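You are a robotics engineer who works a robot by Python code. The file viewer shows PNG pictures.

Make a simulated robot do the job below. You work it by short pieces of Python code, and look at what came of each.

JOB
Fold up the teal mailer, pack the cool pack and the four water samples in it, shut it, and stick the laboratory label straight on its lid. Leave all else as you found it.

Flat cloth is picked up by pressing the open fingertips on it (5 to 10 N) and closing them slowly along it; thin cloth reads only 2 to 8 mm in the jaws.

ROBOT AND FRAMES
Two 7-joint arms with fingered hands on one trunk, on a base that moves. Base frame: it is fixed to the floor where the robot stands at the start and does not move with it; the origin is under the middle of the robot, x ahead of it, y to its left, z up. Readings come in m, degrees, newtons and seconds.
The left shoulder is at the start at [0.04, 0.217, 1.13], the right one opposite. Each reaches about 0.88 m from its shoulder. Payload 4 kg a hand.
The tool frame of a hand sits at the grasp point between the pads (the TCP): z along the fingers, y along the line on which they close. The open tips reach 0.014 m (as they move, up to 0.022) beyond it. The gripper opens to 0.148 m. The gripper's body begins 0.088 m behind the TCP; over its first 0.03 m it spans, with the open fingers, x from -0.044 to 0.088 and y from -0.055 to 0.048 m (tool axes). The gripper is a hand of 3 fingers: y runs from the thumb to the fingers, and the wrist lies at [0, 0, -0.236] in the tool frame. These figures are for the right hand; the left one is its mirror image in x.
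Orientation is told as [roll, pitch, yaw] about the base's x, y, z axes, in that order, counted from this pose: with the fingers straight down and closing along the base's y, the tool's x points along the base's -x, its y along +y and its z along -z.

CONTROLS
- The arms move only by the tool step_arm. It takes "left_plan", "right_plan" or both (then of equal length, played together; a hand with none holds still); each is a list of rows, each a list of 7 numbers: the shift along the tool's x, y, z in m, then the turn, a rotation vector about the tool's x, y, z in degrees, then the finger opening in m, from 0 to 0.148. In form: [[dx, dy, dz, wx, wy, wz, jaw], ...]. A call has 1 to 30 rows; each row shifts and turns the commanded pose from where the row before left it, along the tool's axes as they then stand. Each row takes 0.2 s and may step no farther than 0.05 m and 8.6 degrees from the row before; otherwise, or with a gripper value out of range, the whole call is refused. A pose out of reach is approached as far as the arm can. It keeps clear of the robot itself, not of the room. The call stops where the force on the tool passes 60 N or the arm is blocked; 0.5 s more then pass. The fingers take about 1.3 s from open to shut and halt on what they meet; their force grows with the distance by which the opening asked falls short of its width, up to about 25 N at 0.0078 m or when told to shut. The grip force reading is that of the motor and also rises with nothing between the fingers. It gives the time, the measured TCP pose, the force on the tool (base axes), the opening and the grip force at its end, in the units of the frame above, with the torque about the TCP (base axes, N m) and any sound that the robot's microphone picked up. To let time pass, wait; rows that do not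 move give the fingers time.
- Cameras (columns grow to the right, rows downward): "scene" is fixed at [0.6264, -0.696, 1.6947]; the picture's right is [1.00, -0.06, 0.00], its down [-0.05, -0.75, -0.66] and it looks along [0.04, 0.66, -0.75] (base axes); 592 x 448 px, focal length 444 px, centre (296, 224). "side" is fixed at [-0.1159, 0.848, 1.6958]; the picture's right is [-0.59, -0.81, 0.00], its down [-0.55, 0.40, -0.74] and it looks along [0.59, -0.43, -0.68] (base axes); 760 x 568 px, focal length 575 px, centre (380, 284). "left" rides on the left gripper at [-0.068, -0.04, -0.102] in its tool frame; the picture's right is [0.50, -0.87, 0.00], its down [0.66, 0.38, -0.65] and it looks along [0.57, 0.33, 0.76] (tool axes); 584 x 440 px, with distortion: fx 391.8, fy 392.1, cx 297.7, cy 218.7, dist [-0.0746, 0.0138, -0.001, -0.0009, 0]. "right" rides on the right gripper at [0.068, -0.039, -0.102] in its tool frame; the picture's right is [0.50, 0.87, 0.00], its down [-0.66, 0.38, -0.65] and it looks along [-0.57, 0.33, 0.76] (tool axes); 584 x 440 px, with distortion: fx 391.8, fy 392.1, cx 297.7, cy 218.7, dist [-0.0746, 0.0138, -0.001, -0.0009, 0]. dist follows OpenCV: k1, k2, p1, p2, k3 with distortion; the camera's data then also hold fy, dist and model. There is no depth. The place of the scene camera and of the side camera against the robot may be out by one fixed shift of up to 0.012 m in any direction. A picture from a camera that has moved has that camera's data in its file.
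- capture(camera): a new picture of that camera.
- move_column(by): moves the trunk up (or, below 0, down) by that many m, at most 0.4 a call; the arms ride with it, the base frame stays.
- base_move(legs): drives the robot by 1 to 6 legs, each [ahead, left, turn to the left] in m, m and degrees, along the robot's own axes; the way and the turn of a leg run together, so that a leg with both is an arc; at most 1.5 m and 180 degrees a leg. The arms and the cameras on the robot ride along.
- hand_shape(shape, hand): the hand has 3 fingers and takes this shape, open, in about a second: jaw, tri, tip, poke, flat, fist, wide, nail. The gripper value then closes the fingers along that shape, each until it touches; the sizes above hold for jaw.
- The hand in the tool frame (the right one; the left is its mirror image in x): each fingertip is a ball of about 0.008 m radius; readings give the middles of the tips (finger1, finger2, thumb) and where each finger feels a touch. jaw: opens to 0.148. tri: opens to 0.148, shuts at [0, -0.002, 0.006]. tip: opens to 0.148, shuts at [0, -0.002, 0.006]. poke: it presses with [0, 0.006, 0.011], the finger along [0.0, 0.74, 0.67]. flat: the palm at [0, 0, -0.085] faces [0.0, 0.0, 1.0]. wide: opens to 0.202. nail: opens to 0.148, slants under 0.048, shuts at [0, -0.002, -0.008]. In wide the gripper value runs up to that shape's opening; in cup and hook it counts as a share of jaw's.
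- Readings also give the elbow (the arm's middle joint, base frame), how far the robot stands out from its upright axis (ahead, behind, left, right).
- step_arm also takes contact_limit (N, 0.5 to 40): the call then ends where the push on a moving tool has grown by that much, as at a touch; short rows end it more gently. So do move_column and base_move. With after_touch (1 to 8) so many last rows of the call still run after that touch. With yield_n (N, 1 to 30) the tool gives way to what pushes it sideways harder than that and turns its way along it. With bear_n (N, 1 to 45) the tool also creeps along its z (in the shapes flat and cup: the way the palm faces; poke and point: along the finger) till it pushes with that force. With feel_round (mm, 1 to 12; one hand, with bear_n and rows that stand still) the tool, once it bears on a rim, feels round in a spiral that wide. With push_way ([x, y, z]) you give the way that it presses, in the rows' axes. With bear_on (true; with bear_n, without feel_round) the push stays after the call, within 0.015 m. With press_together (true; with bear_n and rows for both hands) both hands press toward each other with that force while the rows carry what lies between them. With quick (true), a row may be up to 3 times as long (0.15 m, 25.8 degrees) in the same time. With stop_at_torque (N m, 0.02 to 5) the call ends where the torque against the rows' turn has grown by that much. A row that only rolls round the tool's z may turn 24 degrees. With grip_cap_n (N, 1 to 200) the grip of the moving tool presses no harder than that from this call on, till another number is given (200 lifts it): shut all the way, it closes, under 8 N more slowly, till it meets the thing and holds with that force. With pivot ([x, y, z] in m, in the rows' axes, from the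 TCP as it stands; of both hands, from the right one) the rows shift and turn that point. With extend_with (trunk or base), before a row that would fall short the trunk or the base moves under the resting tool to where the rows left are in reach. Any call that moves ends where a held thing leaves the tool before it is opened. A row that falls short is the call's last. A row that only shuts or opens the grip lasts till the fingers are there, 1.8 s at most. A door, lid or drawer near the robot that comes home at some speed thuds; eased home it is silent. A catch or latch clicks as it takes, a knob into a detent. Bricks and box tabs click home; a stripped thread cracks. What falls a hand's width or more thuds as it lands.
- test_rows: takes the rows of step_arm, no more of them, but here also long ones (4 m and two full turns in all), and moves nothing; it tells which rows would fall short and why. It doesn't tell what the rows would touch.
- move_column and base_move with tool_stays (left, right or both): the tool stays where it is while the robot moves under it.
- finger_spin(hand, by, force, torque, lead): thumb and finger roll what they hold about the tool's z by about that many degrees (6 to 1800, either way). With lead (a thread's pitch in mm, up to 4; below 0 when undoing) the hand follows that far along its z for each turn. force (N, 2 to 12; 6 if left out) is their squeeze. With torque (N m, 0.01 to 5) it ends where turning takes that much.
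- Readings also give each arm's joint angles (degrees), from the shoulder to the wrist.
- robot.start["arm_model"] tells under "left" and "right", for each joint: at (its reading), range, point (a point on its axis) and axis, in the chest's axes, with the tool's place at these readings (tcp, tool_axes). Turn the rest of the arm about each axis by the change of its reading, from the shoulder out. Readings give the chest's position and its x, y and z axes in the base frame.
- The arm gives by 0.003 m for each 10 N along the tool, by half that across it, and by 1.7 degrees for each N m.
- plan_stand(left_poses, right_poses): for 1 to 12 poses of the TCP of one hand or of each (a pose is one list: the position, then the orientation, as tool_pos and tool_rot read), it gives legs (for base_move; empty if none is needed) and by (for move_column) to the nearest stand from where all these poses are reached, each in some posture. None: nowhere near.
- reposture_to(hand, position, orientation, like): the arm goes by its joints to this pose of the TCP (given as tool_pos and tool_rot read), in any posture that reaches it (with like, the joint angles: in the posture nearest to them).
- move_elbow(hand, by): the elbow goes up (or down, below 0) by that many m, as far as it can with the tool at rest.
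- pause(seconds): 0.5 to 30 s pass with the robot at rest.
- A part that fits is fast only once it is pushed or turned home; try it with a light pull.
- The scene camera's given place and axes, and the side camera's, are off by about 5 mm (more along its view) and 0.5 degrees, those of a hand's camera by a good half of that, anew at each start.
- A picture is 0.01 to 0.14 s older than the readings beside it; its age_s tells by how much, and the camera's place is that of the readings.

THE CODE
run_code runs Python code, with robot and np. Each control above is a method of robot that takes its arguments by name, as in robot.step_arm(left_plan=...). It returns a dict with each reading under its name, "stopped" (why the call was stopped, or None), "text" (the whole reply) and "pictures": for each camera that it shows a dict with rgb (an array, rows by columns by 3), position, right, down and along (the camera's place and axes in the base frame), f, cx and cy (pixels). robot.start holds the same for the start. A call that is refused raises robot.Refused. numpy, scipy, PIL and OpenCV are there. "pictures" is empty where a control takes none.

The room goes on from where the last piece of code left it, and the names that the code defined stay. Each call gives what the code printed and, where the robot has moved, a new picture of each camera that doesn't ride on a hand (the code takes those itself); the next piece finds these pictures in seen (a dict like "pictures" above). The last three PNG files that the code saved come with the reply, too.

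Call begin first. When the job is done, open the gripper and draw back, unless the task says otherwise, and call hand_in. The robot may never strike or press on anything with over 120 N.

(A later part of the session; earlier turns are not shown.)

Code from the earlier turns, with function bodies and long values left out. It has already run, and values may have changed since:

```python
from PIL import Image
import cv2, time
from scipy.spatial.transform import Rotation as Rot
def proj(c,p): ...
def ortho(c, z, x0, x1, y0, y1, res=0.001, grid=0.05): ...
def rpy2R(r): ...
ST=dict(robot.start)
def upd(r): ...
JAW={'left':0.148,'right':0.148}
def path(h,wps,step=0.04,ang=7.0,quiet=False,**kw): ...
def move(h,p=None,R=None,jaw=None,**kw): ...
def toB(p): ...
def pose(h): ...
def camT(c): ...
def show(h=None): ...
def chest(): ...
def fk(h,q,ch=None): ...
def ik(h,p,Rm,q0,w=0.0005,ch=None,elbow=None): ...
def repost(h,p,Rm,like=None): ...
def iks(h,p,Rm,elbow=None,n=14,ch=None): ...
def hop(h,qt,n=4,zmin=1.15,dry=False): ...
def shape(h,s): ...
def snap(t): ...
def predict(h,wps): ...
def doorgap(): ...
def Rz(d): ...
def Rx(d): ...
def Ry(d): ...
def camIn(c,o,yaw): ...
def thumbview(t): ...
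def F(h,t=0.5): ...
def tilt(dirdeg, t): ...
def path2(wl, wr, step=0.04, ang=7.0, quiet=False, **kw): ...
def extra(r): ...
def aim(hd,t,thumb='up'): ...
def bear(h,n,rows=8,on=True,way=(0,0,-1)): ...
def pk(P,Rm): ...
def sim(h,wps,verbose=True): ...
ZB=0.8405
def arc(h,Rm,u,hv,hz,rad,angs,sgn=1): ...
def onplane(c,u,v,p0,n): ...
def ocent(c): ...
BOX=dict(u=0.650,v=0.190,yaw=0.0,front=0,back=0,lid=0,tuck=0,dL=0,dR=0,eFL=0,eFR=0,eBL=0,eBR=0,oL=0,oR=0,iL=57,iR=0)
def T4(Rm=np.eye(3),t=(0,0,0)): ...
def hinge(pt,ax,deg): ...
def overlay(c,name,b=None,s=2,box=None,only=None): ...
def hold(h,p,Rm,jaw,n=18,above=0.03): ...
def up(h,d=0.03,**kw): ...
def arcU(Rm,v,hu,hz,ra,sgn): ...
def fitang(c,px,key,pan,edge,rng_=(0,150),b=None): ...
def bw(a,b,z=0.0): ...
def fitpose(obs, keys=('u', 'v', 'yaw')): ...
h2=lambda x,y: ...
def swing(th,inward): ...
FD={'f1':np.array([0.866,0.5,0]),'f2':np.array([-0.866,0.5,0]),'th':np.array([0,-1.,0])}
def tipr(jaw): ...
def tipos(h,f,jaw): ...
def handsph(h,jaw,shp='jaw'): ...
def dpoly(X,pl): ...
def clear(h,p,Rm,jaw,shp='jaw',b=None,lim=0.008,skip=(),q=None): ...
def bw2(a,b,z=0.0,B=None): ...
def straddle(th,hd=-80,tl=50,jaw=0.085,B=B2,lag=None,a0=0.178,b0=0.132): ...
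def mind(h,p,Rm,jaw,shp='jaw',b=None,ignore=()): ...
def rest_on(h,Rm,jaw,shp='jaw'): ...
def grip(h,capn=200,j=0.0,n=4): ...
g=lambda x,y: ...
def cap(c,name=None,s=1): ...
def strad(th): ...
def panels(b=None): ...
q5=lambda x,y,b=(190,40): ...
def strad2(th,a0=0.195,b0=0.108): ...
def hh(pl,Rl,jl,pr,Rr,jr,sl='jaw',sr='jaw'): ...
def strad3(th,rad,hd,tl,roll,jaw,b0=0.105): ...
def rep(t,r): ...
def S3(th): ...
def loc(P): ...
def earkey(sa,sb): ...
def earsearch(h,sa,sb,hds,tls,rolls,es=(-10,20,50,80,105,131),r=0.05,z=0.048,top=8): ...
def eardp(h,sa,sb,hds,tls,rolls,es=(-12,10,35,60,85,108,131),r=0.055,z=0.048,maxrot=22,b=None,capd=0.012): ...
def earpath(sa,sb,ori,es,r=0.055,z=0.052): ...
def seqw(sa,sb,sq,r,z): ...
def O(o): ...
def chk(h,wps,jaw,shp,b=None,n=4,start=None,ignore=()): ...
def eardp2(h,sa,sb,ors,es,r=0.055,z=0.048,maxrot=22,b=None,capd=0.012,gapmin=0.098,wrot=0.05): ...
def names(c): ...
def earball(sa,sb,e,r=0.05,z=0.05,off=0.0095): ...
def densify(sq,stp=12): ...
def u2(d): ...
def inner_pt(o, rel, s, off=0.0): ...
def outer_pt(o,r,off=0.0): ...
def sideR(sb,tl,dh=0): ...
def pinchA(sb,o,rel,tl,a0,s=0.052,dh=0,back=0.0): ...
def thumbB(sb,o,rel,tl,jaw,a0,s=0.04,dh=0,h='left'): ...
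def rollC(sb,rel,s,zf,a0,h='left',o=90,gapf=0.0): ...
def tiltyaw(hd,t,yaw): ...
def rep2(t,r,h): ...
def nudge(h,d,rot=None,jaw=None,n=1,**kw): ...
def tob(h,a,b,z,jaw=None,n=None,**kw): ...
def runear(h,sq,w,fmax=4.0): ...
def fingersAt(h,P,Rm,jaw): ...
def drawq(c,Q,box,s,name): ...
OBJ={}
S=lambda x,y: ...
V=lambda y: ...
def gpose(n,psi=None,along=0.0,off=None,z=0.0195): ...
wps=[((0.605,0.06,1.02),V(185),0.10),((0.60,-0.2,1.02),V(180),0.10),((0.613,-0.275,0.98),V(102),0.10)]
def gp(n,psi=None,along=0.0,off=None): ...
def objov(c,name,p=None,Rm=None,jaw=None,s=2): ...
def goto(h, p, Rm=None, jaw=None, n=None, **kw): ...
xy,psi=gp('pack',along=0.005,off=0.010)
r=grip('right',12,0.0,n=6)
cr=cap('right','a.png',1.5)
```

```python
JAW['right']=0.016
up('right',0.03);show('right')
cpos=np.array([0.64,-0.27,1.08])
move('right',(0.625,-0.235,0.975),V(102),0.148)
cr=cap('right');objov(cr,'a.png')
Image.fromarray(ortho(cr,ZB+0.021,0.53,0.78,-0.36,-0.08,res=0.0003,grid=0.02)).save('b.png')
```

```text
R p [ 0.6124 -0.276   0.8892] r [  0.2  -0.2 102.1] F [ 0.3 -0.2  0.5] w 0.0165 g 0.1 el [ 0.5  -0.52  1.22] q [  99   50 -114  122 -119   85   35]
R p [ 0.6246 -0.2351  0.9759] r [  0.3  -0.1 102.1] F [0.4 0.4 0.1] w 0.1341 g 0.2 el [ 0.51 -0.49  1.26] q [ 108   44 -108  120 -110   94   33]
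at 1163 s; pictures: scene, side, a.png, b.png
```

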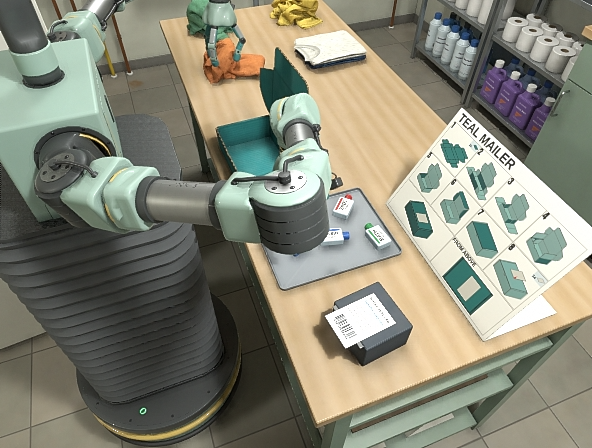

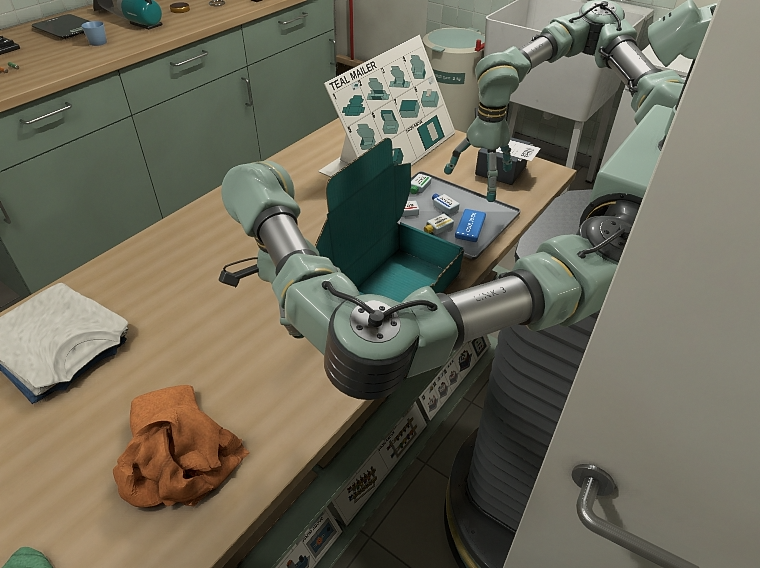

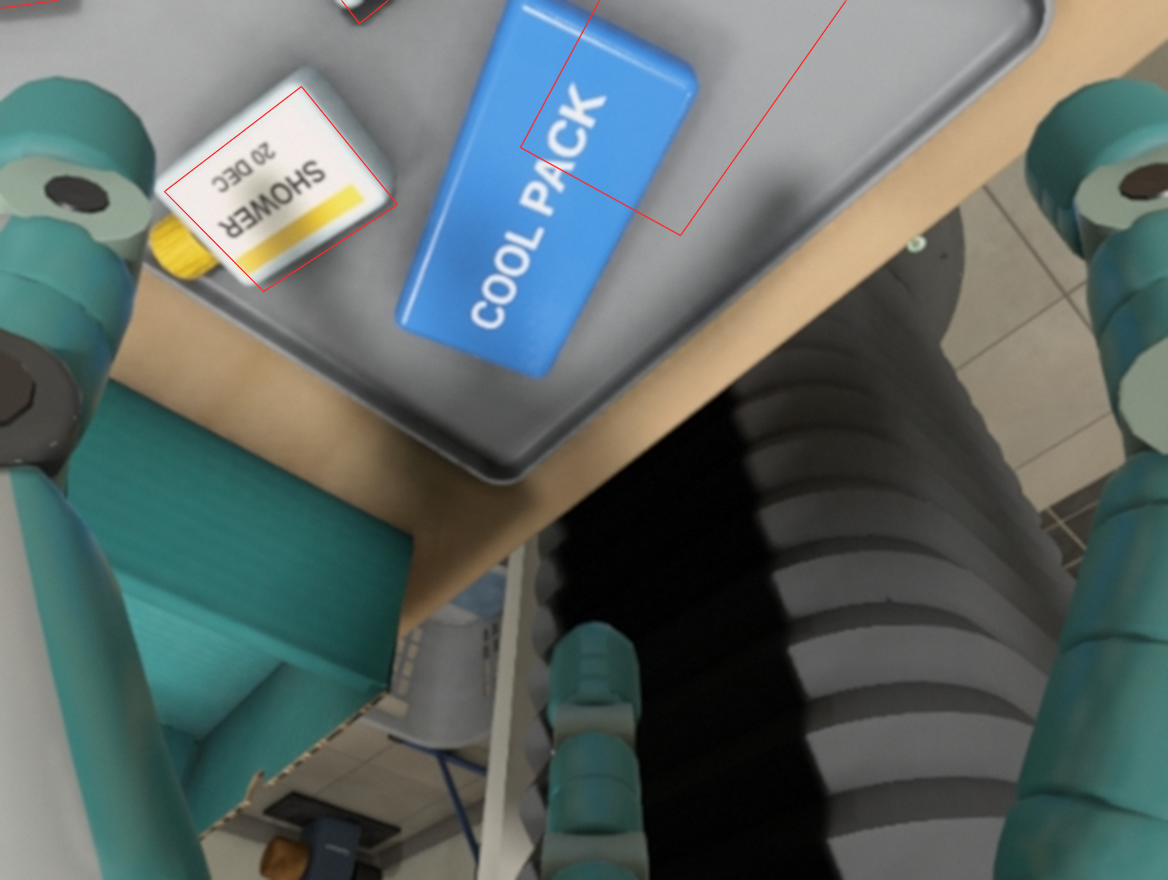

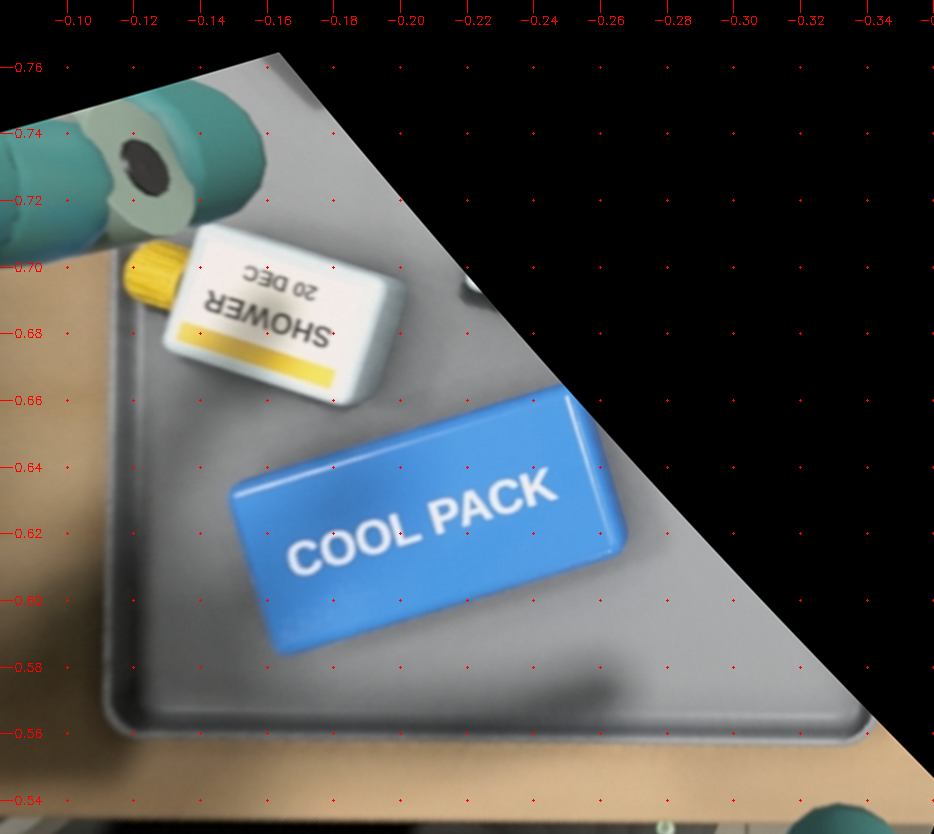

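```python
OBJ['pack'].update(c=np.array([0.6235,-0.2069]),ang=106.8)
OBJ['basin']['ang']=-15.1
def gE(n,e=None):
    o=OBJ[n];t=np.radians(o['ang']);ex=np.array([np.cos(t),np.sin(t)])
    e=e if e is not None else (0.022 if n=='pack' else 0.022)
    return o['c']+ex*(e-o['L']/2),o['ang']+30
xy,psi=gE('pack');print(xy,psi)
move('right',(*xy,0.93),V(psi),0.082,quiet=True)
goto('right',(*xy,0.895),V(psi));show('right')
cr=cap('right');objov(cr,'a.png',(*xy,ZB+0.0195),V(psi),0.082)
```

```text
[ 0.6325 -0.2368] 136.8
R p [ 0.6306 -0.2364  0.8935] r [ -0.1   0.3 136.6] F [ 0.3 -0.3  0.3] w 0.0814 g 0.0 el [ 0.53 -0.48  1.23] q [ 100   42 -116  119 -116   83    5]
at 1166 s; pictures: scene, side, a.png
```

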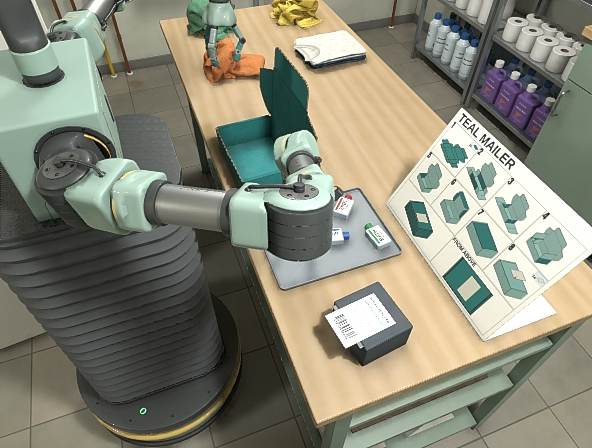

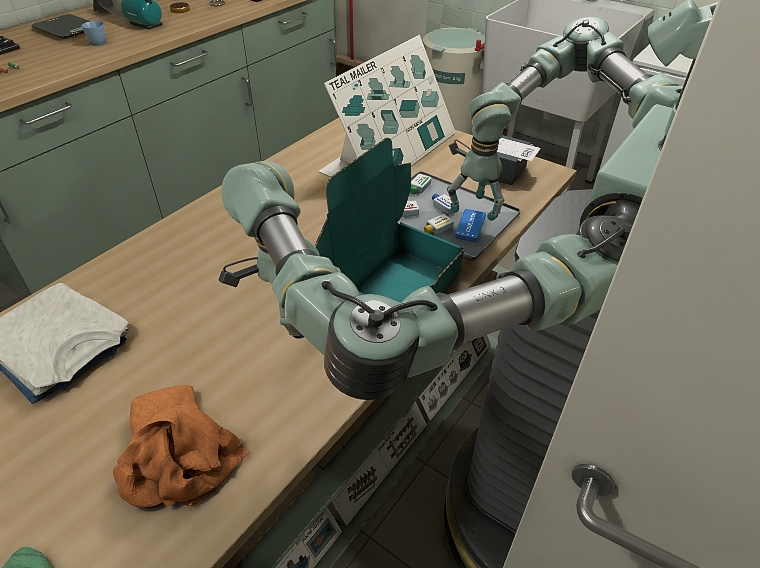

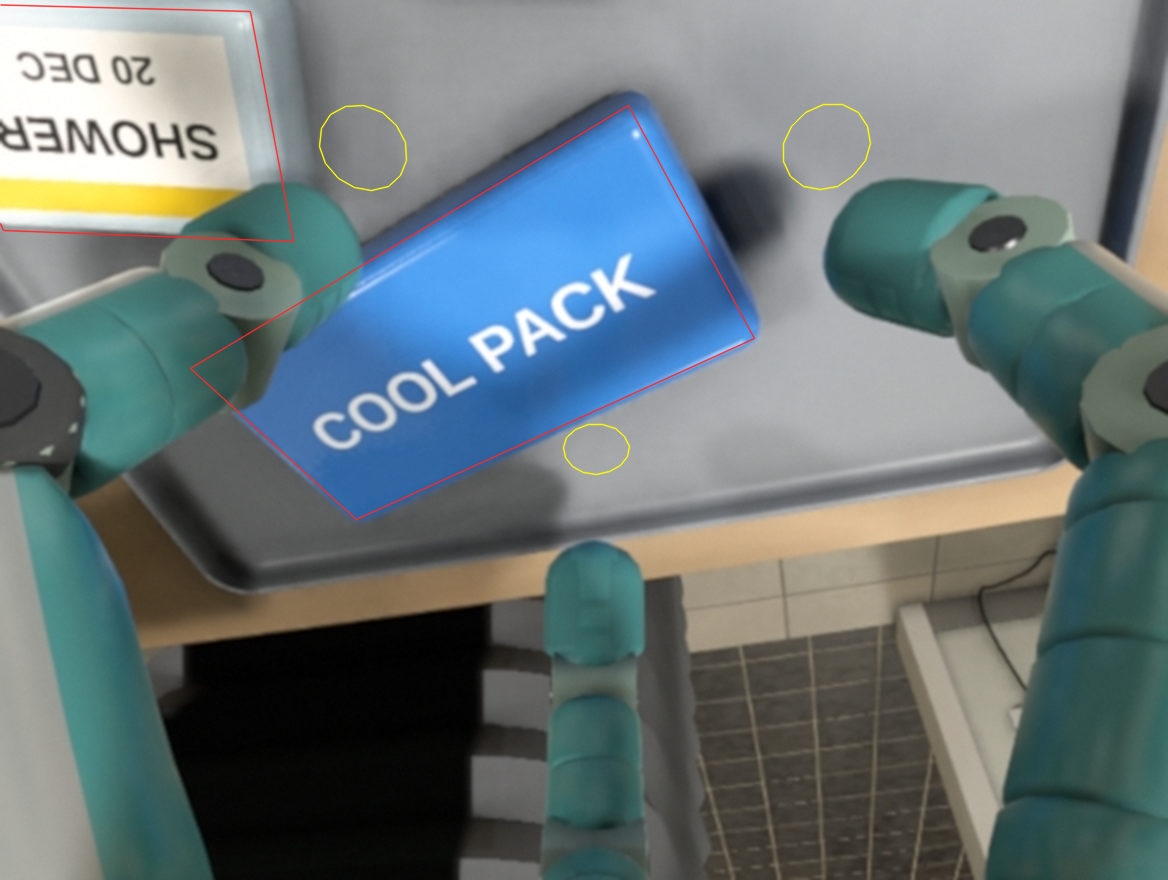

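```python
xy,psi=gE('pack',0.020)
goto('right',(*xy,0.875),V(psi),0.078);show('right')
goto('right',(*xy,ZB+0.0195),V(psi),contact_limit=5);show('right')
r=grip('right',10,0.056,n=8);print(r['right_fingertips'])
r=grip('right',10,0.030,n=6);print(r['right_fingertips']);show('right')
cr=cap('right','a.png',1.5);print([l for l in r['text'].split('\n') if 'touch' in l])
```

```text
R p [ 0.6342 -0.2391  0.8754] r [  0.2  -0.2 137.1] F [ 0.3  0.  -0.7] w 0.0783 g 0.0 el [ 0.53 -0.48  1.22] q [  98   42 -116  117 -117   81    4]
R p [ 0.6318 -0.2399  0.86  ] r [ -0.2  -0.1 136.6] F [ 0.3  0.1 -0.1] w 0.0783 g 0.1 el [ 0.53 -0.48  1.21] q [  96   42 -117  117 -119   80    6]
  grip right 0.0578 7.1 [[0.0221, 0.0128, 0.0042], [-0.0287, 0.0152, 0.0058], [-0.0029, -0.0331, 0.0065]] 
[[0.0271, 0.0161, 0.0036], [-0.0313, 0.019, 0.0065], [0.0002, -0.0384, 0.0065]]
  grip right 0.058 9.8 [[0.0207, 0.0131, 0.0039], [-0.0287, 0.0136, 0.0055], [-0.0032, -0.0337, 0.0055]] 
[[0.0259, 0.0159, 0.0039], [-0.0318, 0.0184, 0.0053], [0.0002, -0.0384, 0.0065]]
R p [ 0.6319 -0.2398  0.8603] r [ -0.3  -0.1 136.7] F [-0.9  0.3  0.1] w 0.058 g 9.8 el [ 0.53 -0.48  1.21] q [  96   42 -117  117 -119   80    6]
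['right_touch: [[0.0207, 0.0131, 0.0039], [-0.0287, 0.0136, 0.0055], [-0.0032, -0.0337, 0.0055]]']
at 1172 s; pictures: scene, side, a.png
```

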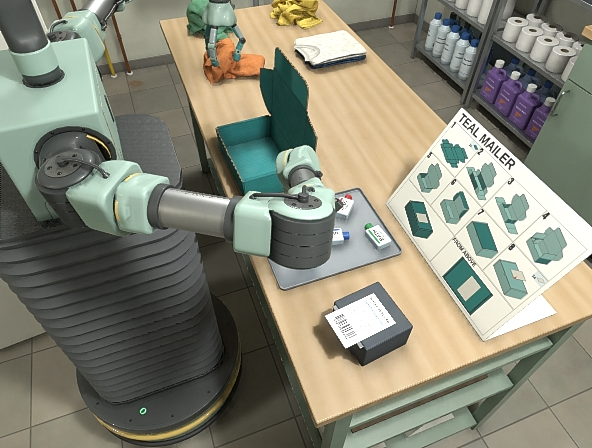

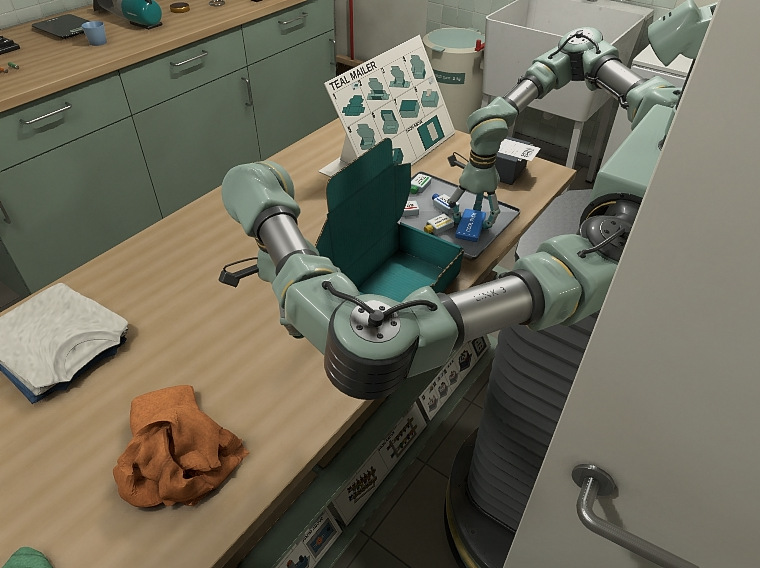

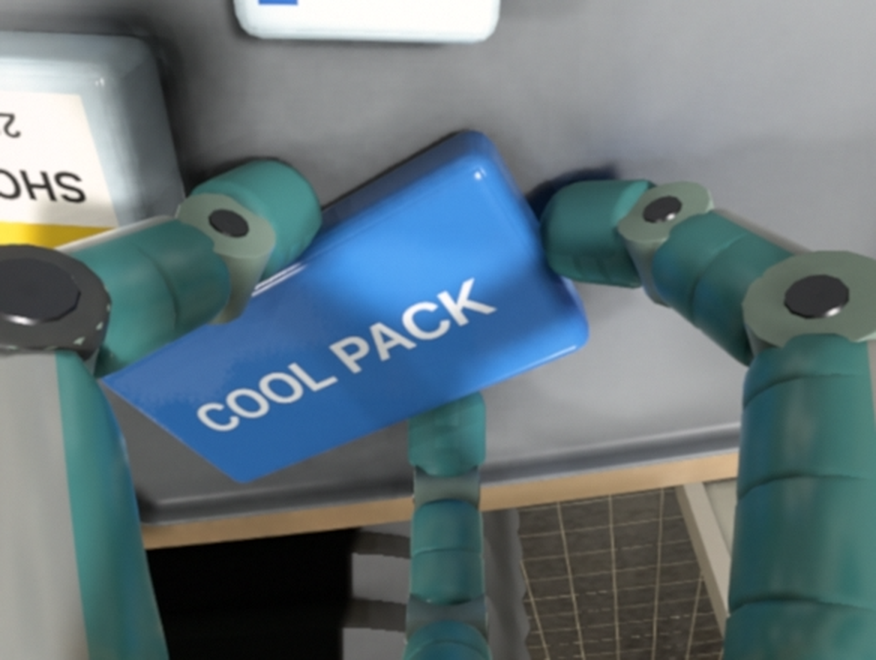

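```python
r=up('right',0.03);r=robot.pause(seconds=0.5);upd(r);show('right');print(r['right_touch'],r.get('right_mean force'))
Y0=30+BOX['yaw']
for a in(-0.011,-0.007):
  for b in(-0.045,-0.05):
    for j in(0.058,0.066):
        print(a,b,j,clear('right',bw(a,b,0.018),V(Y0),j,lim=0.012))
wps=[((*xy,0.97),V(137),None),((0.62,-0.17,0.98),V(Y0),None),(bw(-0.009,-0.045,0.135),V(Y0),None),(bw(-0.009,-0.045,0.018),V(Y0),None)]
chk('right',wps,0.058,'jaw');sim('right',wps)
```

```text
R p [ 0.6325 -0.2385  0.8907] r [ -0.2   0.  136.7] F [-0.7  0.7 -0.1] w 0.0578 g 9.3 el [ 0.53 -0.48  1.22] q [ 100   42 -115  118 -117   83    4]
[[0.0217, 0.0137, 0.0045], [-0.0303, 0.0136, 0.006], [-0.0028, -0.0344, 0.0057]] [-0.15, -0.17, -0.7]
-0.011 -0.045 0.058 front/f1.m:-3 base/f1.tip:3 base/f2.tip:3 base/th.tip:3 front/f1.p:3 base/f1.d:6 base/f2.d:6 base/th.d:6 table/f1.tip:7 table/f2.tip:7 table/th.tip:7 iR/th.m:7 eBR/th.m:10 table/f1.d:10 table/f2.d:10 table/th.d:10 iR/th.p:11
-0.011 -0.045 0.066 front/f1.m:-4 front/f1.p:2 base/f1.tip:3 base/f2.tip:3 base/th.tip:3 iR/th.m:5 base/f1.d:6 base/f2.d:6 base/th.d:6 table/f1.tip:7 table/f2.tip:7 table/th.tip:7 eBR/th.m:8 front/f1.d:9 iR/th.p:10 table/f1.d:10 table/f2.d:10 table/th.d:10 oR/th.m:11
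-0.011 -0.05 0.058 front/f1.m:-3 iR/th.m:2 base/f1.tip:3 base/f2.tip:3 base/th.tip:3 front/f1.p:3 eBR/th.m:5 base/f1.d:6 base/f2.d:6 base/th.d:6 iR/th.p:6 table/f1.tip:7 table/f2.tip:7 table/th.tip:7 oR/th.m:8 table/f1.d:10 table/f2.d:10 table/th.d:10 eBR/th.p:11
-0.011 -0.05 0.066 front/f1.m:-4 iR/th.m:0 front/f1.p:2 base/f1.tip:3 base/f2.tip:3 base/th.tip:3 eBR/th.m:3 iR/th.p:5 base/f1.d:6 base/f2.d:6 base/th.d:6 oR/th.m:6 table/f1.tip:7 table/f2.tip:7 table/th.tip:7 front/f1.d:9 eBR/th.p:10 table/f1.d:10 table/f2.d:10 table/th.d:10 oR/th.p:11
-0.007 -0.045 0.058 front/f1.m:1 base/f1.tip:3 base/f2.tip:3 base/th.tip:3 base/f1.d:6 base/f2.d:6 base/th.d:6 front/f1.p:7 table/f1.tip:7 table/f2.tip:7 table/th.tip:7 iR/th.m:7 eBR/th.m:10 table/f1.d:10 table/f2.d:10 table/th.d:10 iR/th.p:11
-0.007 -0.045 0.066 front/f1.m:-0 base/f1.tip:3 base/f2.tip:3 base/th.tip:3 iR/th.m:5 front/f1.p:6 base/f1.d:6 base/f2.d:6 base/th.d:6 table/f1.tip:7 table/f2.tip:7 table/th.tip:7 eBR/th.m:8 iR/th.p:10 table/f1.d:10 table/f2.d:10 table/th.d:10 oR/th.m:11
-0.007 -0.05 0.058 front/f1.m:1 iR/th.m:2 base/f1.tip:3 base/f2.tip:3 base/th.tip:3 eBR/th.m:5 base/f1.d:6 base/f2.d:6 base/th.d:6 iR/th.p:6 front/f1.p:7 table/f1.tip:7 table/f2.tip:7 table/th.tip:7 oR/th.m:8 eBR/th.p:10 table/f1.d:10 table/f2.d:10 table/th.d:10
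-0.007 -0.05 0.066 front/f1.m:-0 iR/th.m:0 base/f1.tip:3 base/f2.tip:3 base/th.tip:3 eBR/th.m:3 iR/th.p:5 front/f1.p:6 base/f1.d:6 base/f2.d:6 base/th.d:6 oR/th.m:6 table/f1.tip:7 table/f2.tip:7 table/th.tip:7 eBR/th.p:9 table/f1.d:10 table/f2.d:10 table/th.d:10 oR/th.p:11
   dR/th.m:104 | dR/f2.m:78 | oR/th.tip:47 | front/f1.m:-1
   q [ 109   43 -112  118 -108   90   -2] el [ 0.52 -0.49  1.27] err 0.000
   q [ 100   35  -97  118 -116  102  110] el [ 0.56 -0.44  1.24] err 0.000
   q [  97    2  -94   94 -115  103  117] el [ 0.61 -0.24  1.23] err 0.000
   q [  85    2 -101   92 -124   95  121] el [ 0.61 -0.24  1.15] err 0.000
  worst 0.000 doorgap 9.000 | every row is in reach
at 1173 s; pictures: scene, side
```

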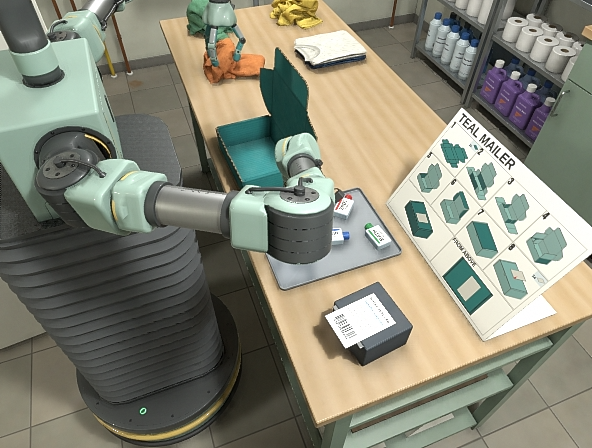

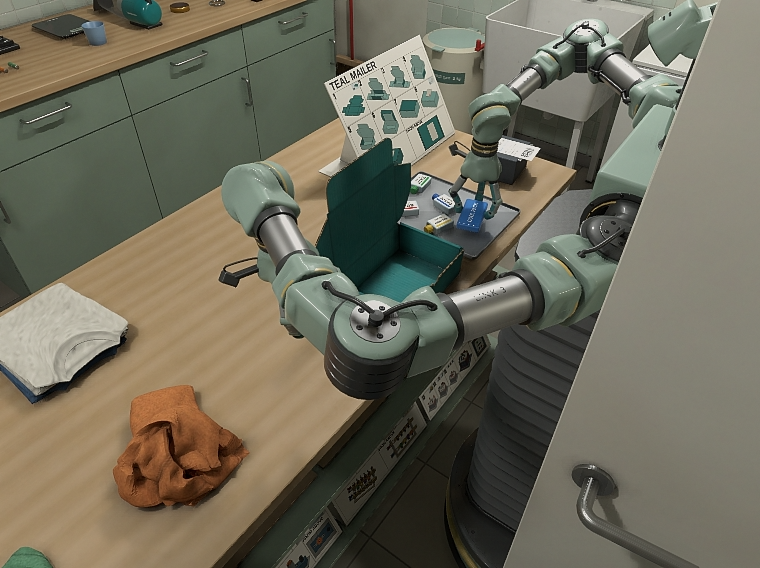

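```python
RP=tilt(180+BOX['yaw'],5)@V(Y0)
print(clear('right',bw(-0.009,-0.045,0.023),RP,0.066,lim=0.012))
path('right',[((*xy,0.97),V(137),None),((0.605,-0.17,0.98),V(Y0),None),(bw(-0.03,-0.045,0.135),V(Y0),None)],step=0.03,ang=6)
goto('right',bw(-0.012,-0.045,0.105),RP);show('right');print(ST.get('right_touch'))
cr=cap('right');overlay(cr,'a.png',s=2)
```

```text
front/f1.m:2 iR/th.m:5 base/th.tip:6 base/f2.tip:6 eBR/th.m:8 base/th.d:9 base/f2.d:9 table/th.tip:10 table/f2.tip:10 iR/th.p:10 base/f1.tip:11 oR/th.m:11 front/f1.p:12
R p [0.6107 0.0336 0.9796] r [ 0.1  0.  31.7] F [ 0.2  0.  -0.4] w 0.0577 g 10.0 el [ 0.6  -0.25  1.24] q [  98    3  -94  100 -114  102  122]
R p [0.6284 0.034  0.9472] r [ 2.3  4.3 31.5] F [ 0.4 -0.4 -1.3] w 0.0576 g 9.8 el [ 0.61 -0.24  1.21] q [  94    2  -96   92 -112  101  116]
[[0.0205, 0.0114, 0.0052], [-0.0301, 0.0137, 0.0058], [-0.0038, -0.0336, 0.0059]]
at 1182 s; pictures: scene, side, a.png
```

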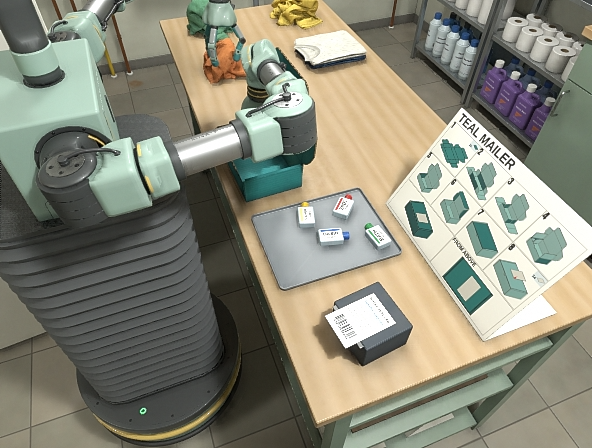

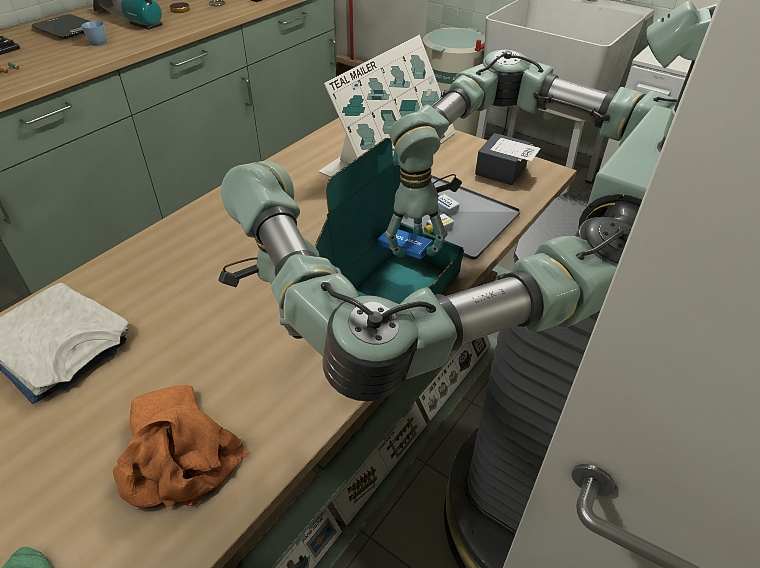

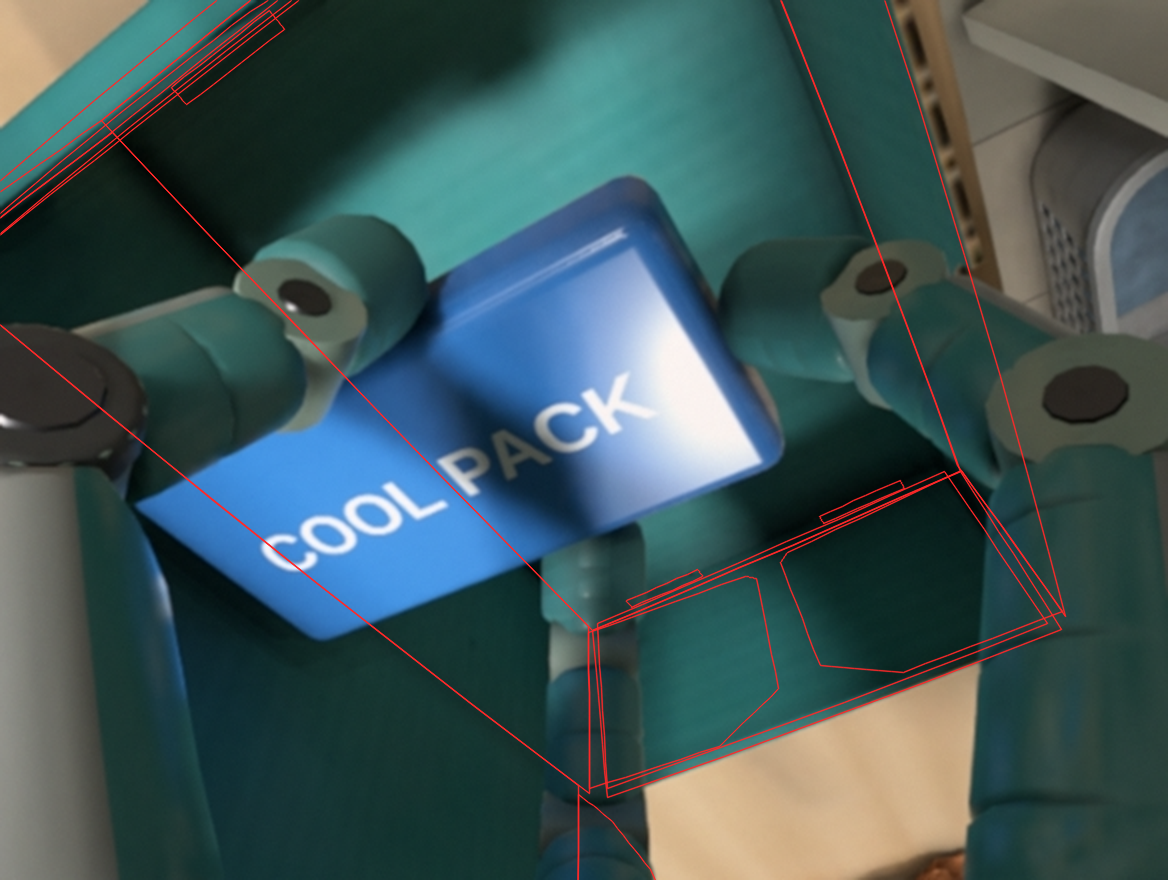

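```python
goto('right',bw(-0.0105,-0.045,0.06),RP,contact_limit=4);show('right');print(loc(pose('right')[0]))
r=goto('right',bw(-0.009,-0.045,0.0215),RP,contact_limit=3,n=14);show('right');print(loc(pose('right')[0]))
cr=cap('right','a.png',1.5)
```

```text
R p [0.6286 0.0331 0.904 ] r [ 2.3  4.4 31.5] F [-0.3 -0.1 -0.9] w 0.0576 g 9.9 el [ 0.61 -0.24  1.19] q [  90    2  -99   91 -115   98  117]
[-0.0117 -0.0456  0.0605]
R p [0.6315 0.0342 0.8649] r [ 2.6  4.6 31.5] F [ 0.9 -0.4 -0.2] w 0.0576 g 9.6 el [ 0.61 -0.24  1.16] q [  86    2 -101   89 -117   95  117]
[-0.0088 -0.0445  0.0214]
at 1188 s; pictures: scene, side, a.png
```

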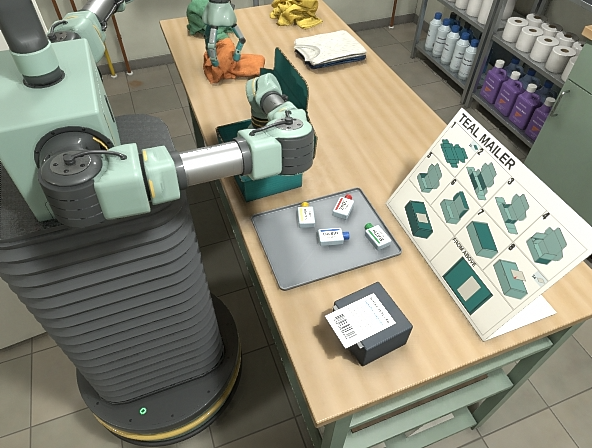

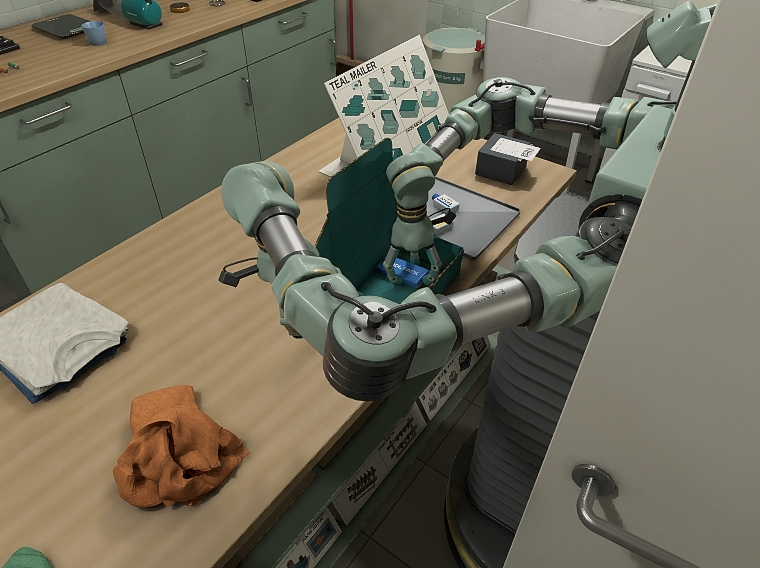

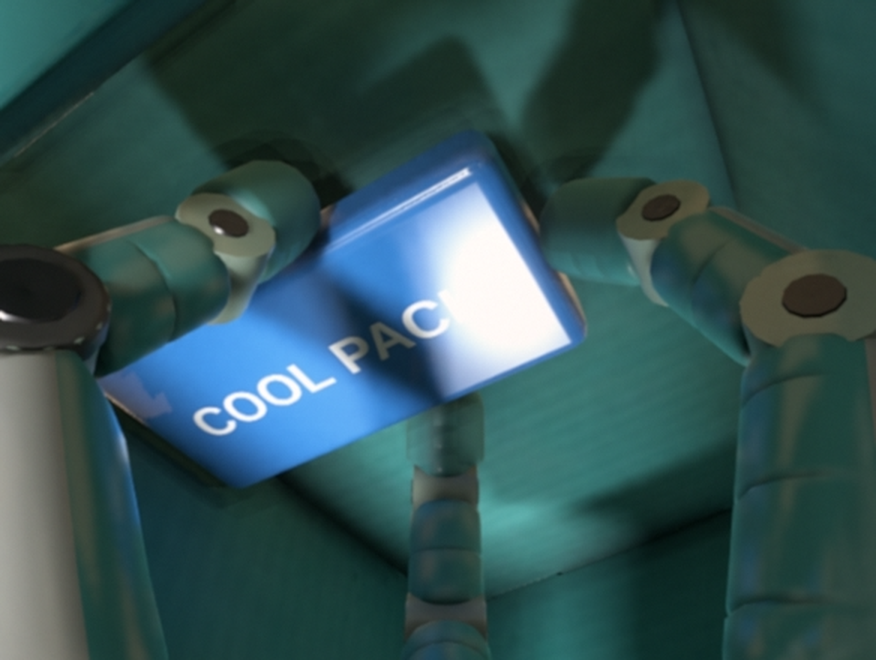

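```python
r=goto('right',bw(-0.008,-0.045,0.0185),RP,contact_limit=3,n=3);show('right')
r=nudge('right',(0,0,0),jaw=0.068,n=3);show('right');print(r.get('right_touch'),r['right_fingertips'],extra(r))
r=goto('right',bw(-0.006,-0.043,0.05),RP,contact_limit=3);show('right')
r=goto('right',bw(-0.008,-0.04,0.125),V(Y0));show('right')
cr=cap('right');overlay(cr,'a.png',s=2)
```

```text
R p [0.6318 0.0333 0.8624] r [ 2.7  4.2 32. ] F [-0.1  0.   0.3] w 0.0576 g 9.8 el [ 0.61 -0.24  1.15] q [  86    2 -101   89 -118   94  116]
R p [0.6321 0.0332 0.8622] r [ 2.8  4.2 32. ] F [-0.5  0.8  0.2] w 0.067 g 0.1 el [ 0.61 -0.24  1.15] q [  86    2 -101   89 -118   94  116]
None [[0.0361, 0.0214, 0.0052], [-0.036, 0.0209, 0.0066], [-0.0002, -0.0429, 0.0067]] 
R p [0.6363 0.036  0.8925] r [ 2.4  3.9 32. ] F [-1.1 -0.5  0.3] w 0.067 g 0.0 el [ 0.61 -0.24  1.17] q [  89    2  -99   89 -116   97  116]
R p [0.6284 0.0386 0.9683] r [-0.2  0.5 31.3] F [-0.5  0.6  0.1] w 0.067 g 0.0 el [ 0.61 -0.24  1.23] q [  98    2  -96   95 -114  102  119]
at 1195 s; pictures: scene, side, a.png
```

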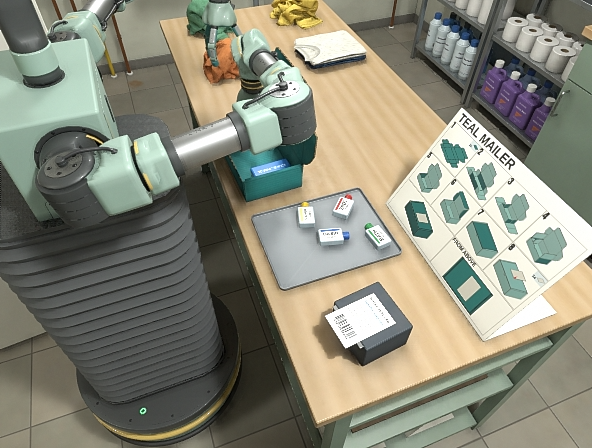

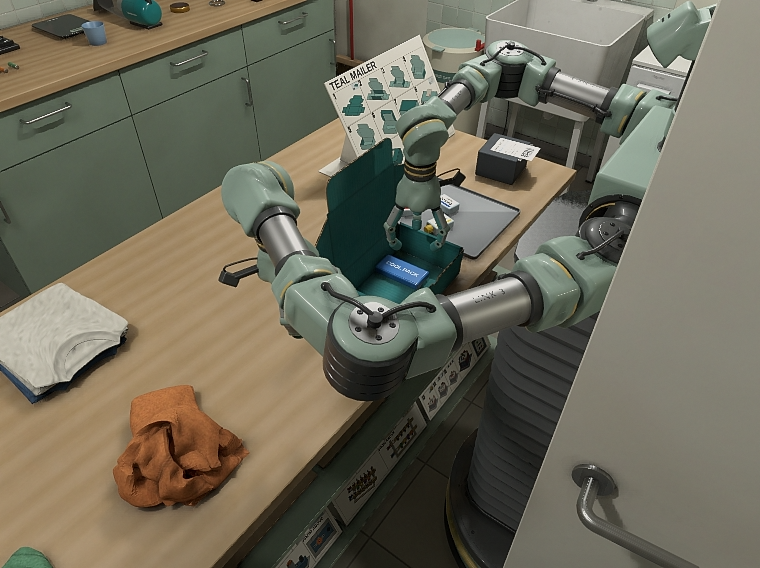

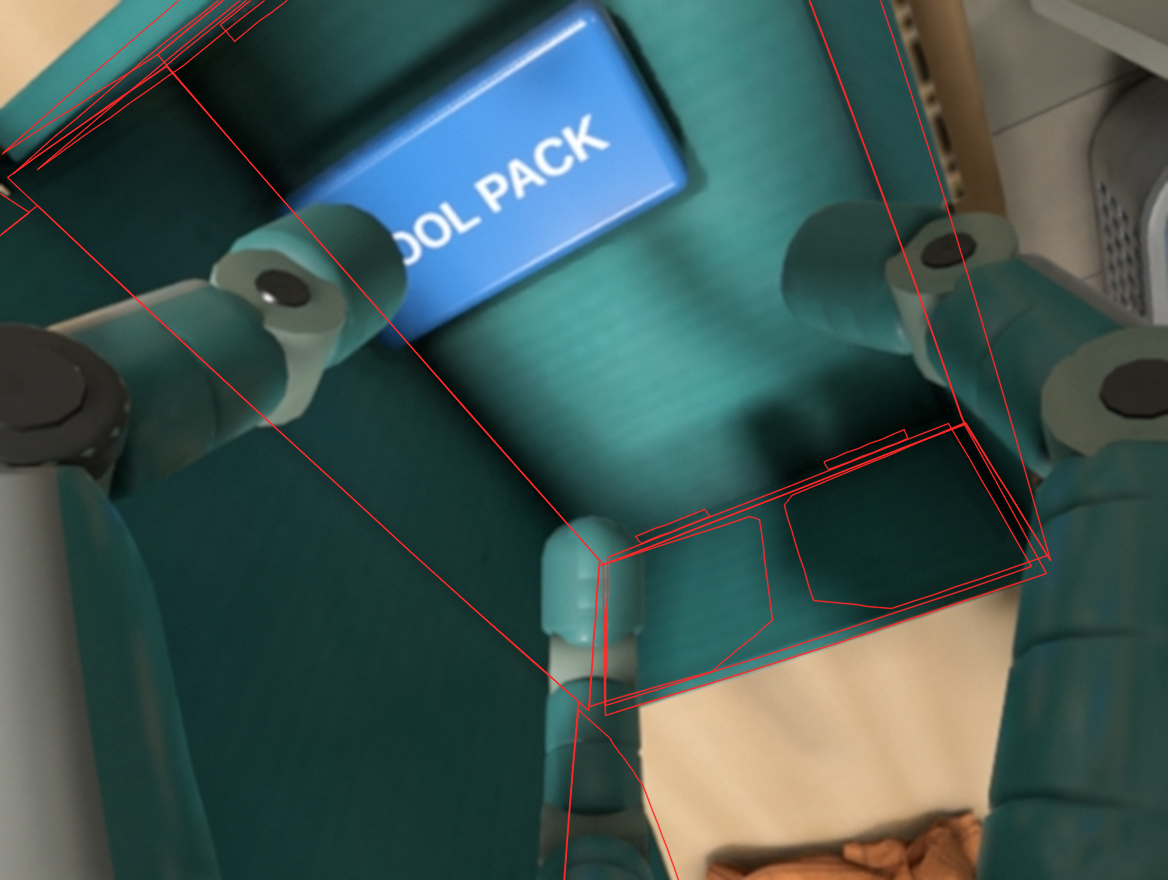

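```python
OBJ['pack']['gone']=True
def over(n,e=0.020,jaw=0.066,zz=0.895):
    xy,psi=gE(n,e)
    p=pose('right')[0]
    wps=[((0.615,-0.12,0.985),V(Y0),jaw),((max(0.63,xy[0]-0.04),min(xy[1],-0.2),0.975),V((Y0+psi)/2),jaw),((*xy,0.93),V(psi),jaw)]
    chk('right',wps,jaw,'jaw');sim('right',wps,False)
    return xy,psi,wps
def above(n,e=0.020,jaw=0.066):
    xy,psi,wps=over(n,e,jaw);path('right',wps,quiet=True)
    goto('right',(*xy,0.895),V(psi));show('right')
    c=cap('right');objov(c,'a.png',(*xy,ZB+0.0195),V(psi),jaw);return c
for n in['shower','basin','sink','bath']:
    xy,psi,wps=over(n);print(n,xy,psi,mind('right',(*xy,ZB+0.0195),V(psi),0.066),mind('right',(*xy,0.93),V(psi),0.066))
cr=above('shower')
```

```text
iR/th.tip:40 | oR/f2.tip:73 | dR/palm:52
  worst 0.000 doorgap 9.000 | every row is in reach
shower [ 0.6806 -0.1717] 103.20432918493826 (np.float64(0.04932602285561752), 'dR/wrist') (np.float64(0.05196777582371335), 'dR/palm')
   iR/th.tip:40 | dR/f2.m:60 | dR/f2.m:91
  worst 0.000 doorgap 9.000 | every row is in reach
basin [ 0.7047 -0.2438] 14.9 (np.float64(0.10550875176176622), 'dR/palm') (np.float64(0.09561669875398623), 'dR/f2.m')
   iR/th.tip:40 | dR/f2.m:17 | dR/f2.m:23
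  worst 0.000 doorgap 9.000 | every row is in reach
sink [ 0.7785 -0.1753] 76.19631929954792 (np.float64(0.04162331521283955), 'dR/palm') (np.float64(0.02382761030754639), 'dR/f2.m')
   iR/th.tip:40 | dR/f2.m:50 | dR/f2.m:140
  worst 0.000 doorgap 9.000 | every row is in reach
bath [ 0.8207 -0.2979] 126.25275527642724 (np.float64(0.17250051922095466), 'dR/wrist') (np.float64(0.17005377923399603), 'dR/f2.m')
   iR/th.tip:40 | oR/f2.tip:73 | dR/palm:52
  worst 0.000 doorgap 9.000 | every row is in reach
R p [ 0.6829 -0.1728  0.8934] r [ -0.2   0.2 103.4] F [0.6 1.2 0.5] w 0.0656 g 0.0 el [ 0.57 -0.42  1.22] q [  97   30 -111  105 -113   85   35]
at 1201 s; pictures: scene, side, a.png
```

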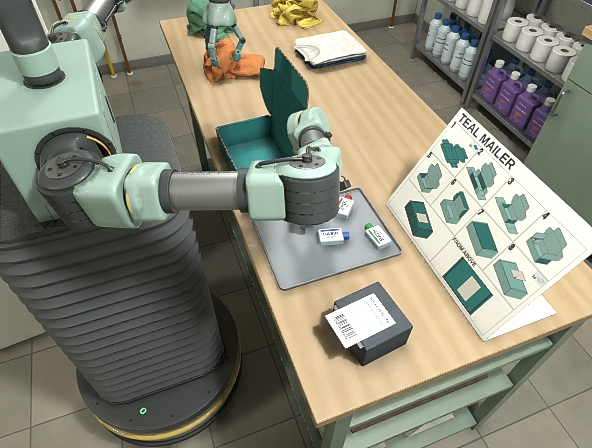

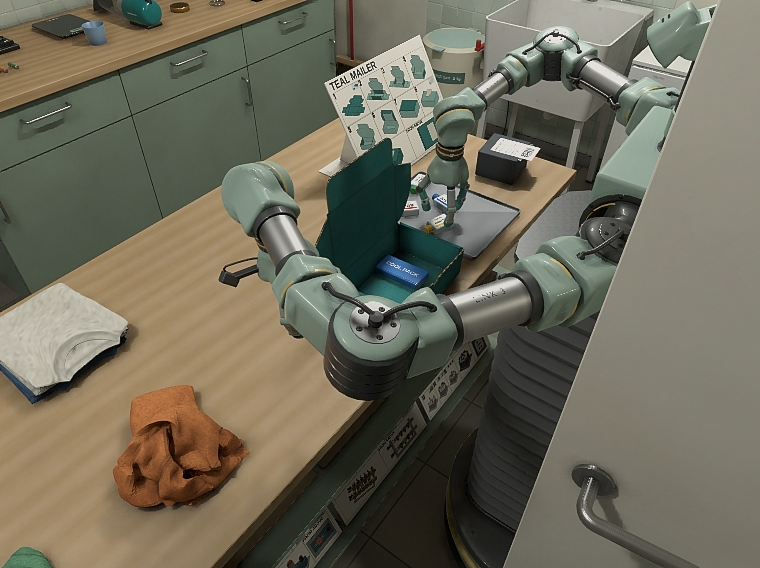

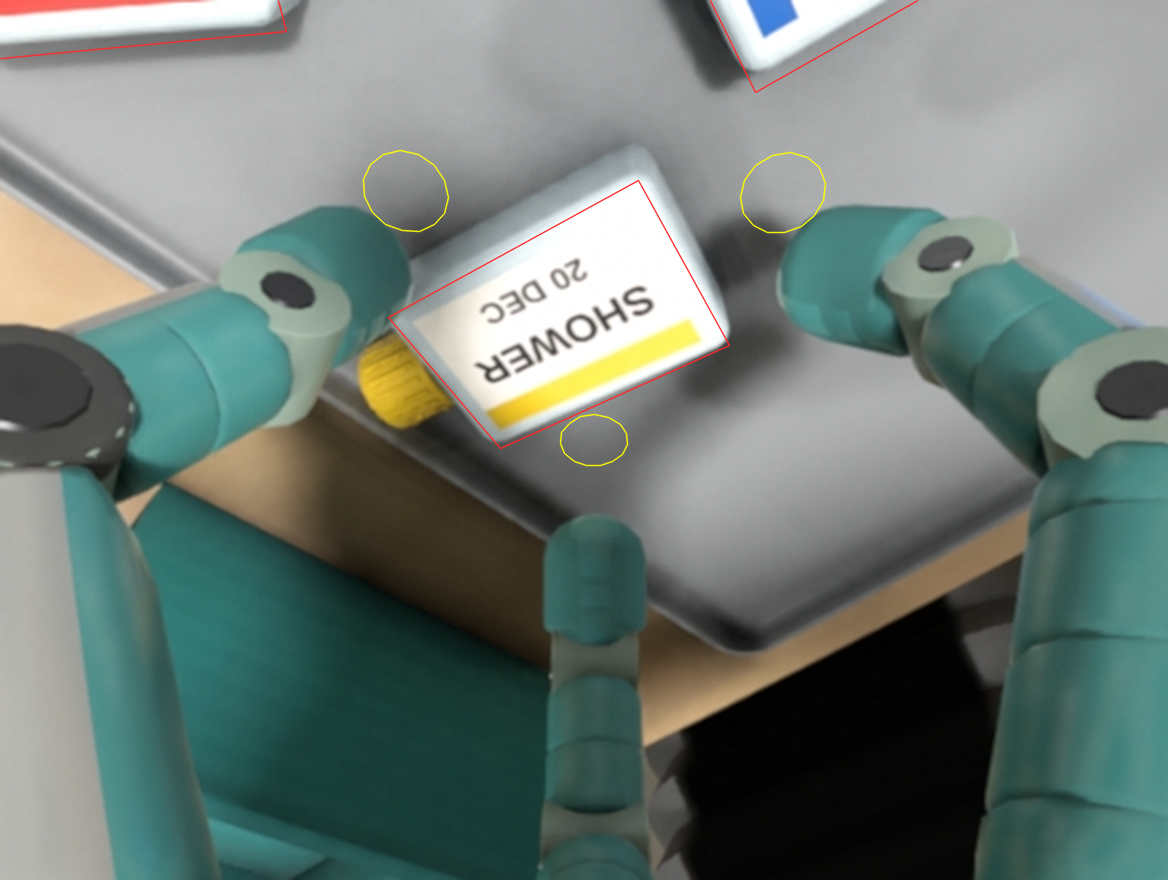

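```python
for n in['shower','basin','sink','bath']: OBJ[n]['c']=OBJ[n]['c']+[0.0015,0]
def pick(n,e=0.020,z=0.0195,jaw=None,capn=8):
    xy,psi=gE(n,e)
    goto('right',(*xy,0.877),V(psi),jaw)
    goto('right',(*xy,ZB+z),V(psi),contact_limit=5);show('right')
    r=grip('right',capn,0.040,n=8);r=grip('right',capn,0.020,n=4);print(r['right_fingertips'])
    r=up('right',0.03);show('right');print(r.get('right_touch'),extra(r));OBJ[n]['gone']=True
    return xy,psi
xy,psi=pick('shower')
cr=cap('right','a.png',1.5)
for a,b in[(0.02,0.05),(0.02,0.055),(0.02,0.0)]: print(clear('right',bw(a,b,0.018),V(Y0),0.058,lim=0.012,skip=('base',)))
```

```text
R p [ 0.6823 -0.1706  0.8599] r [  0.1  -0.5 103.3] F [ 0.7 -0.  -0.7] w 0.0656 g 0.1 el [ 0.57 -0.42  1.19] q [  93   30 -111  103 -115   82   36]
  grip right 0.0458 8.5 [[0.019, 0.0109, 0.0048], [-0.021, 0.0105, 0.0055], [-0.0029, -0.026, 0.0048]] 
  grip right 0.0458 7.9 [[0.0195, 0.0106, 0.0055], [-0.0219, 0.0105, 0.0053], [-0.0034, -0.0253, 0.005]] 
[[0.024, 0.014, 0.0055], [-0.0244, 0.0153, 0.0047], [-0.0001, -0.0312, 0.0051]]
R p [ 0.6849 -0.1724  0.8896] r [  0.   -0.4 103.2] F [-0.4 -0.1 -0.6] w 0.0458 g 7.6 el [ 0.57 -0.42  1.22] q [  96   30 -110  104 -113   85   34]
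[[0.019, 0.011, 0.0047], [-0.0228, 0.0102, 0.0046], [-0.0033, -0.0258, 0.0044]] 
iL/f2.m:2 eBL/f2.m:5 iL/f2.p:6 table/f1.tip:7 table/f2.tip:7 table/th.tip:7 oL/f2.m:8 eBL/f2.p:9 table/f1.d:10 table/f2.d:10 table/th.d:10
iL/f2.m:-3 eBL/f2.m:-0 iL/f2.p:1 oL/f2.m:3 eBL/f2.p:4 table/f1.tip:7 table/f2.tip:7 table/th.tip:7 oL/f2.p:7 table/f1.d:10 table/f2.d:10 table/th.d:10 iL/f2.d:11
table/f1.tip:7 table/f2.tip:7 table/th.tip:7 table/f1.d:10 table/f2.d:10 table/th.d:10
at 1207 s; pictures: scene, side, a.png
```

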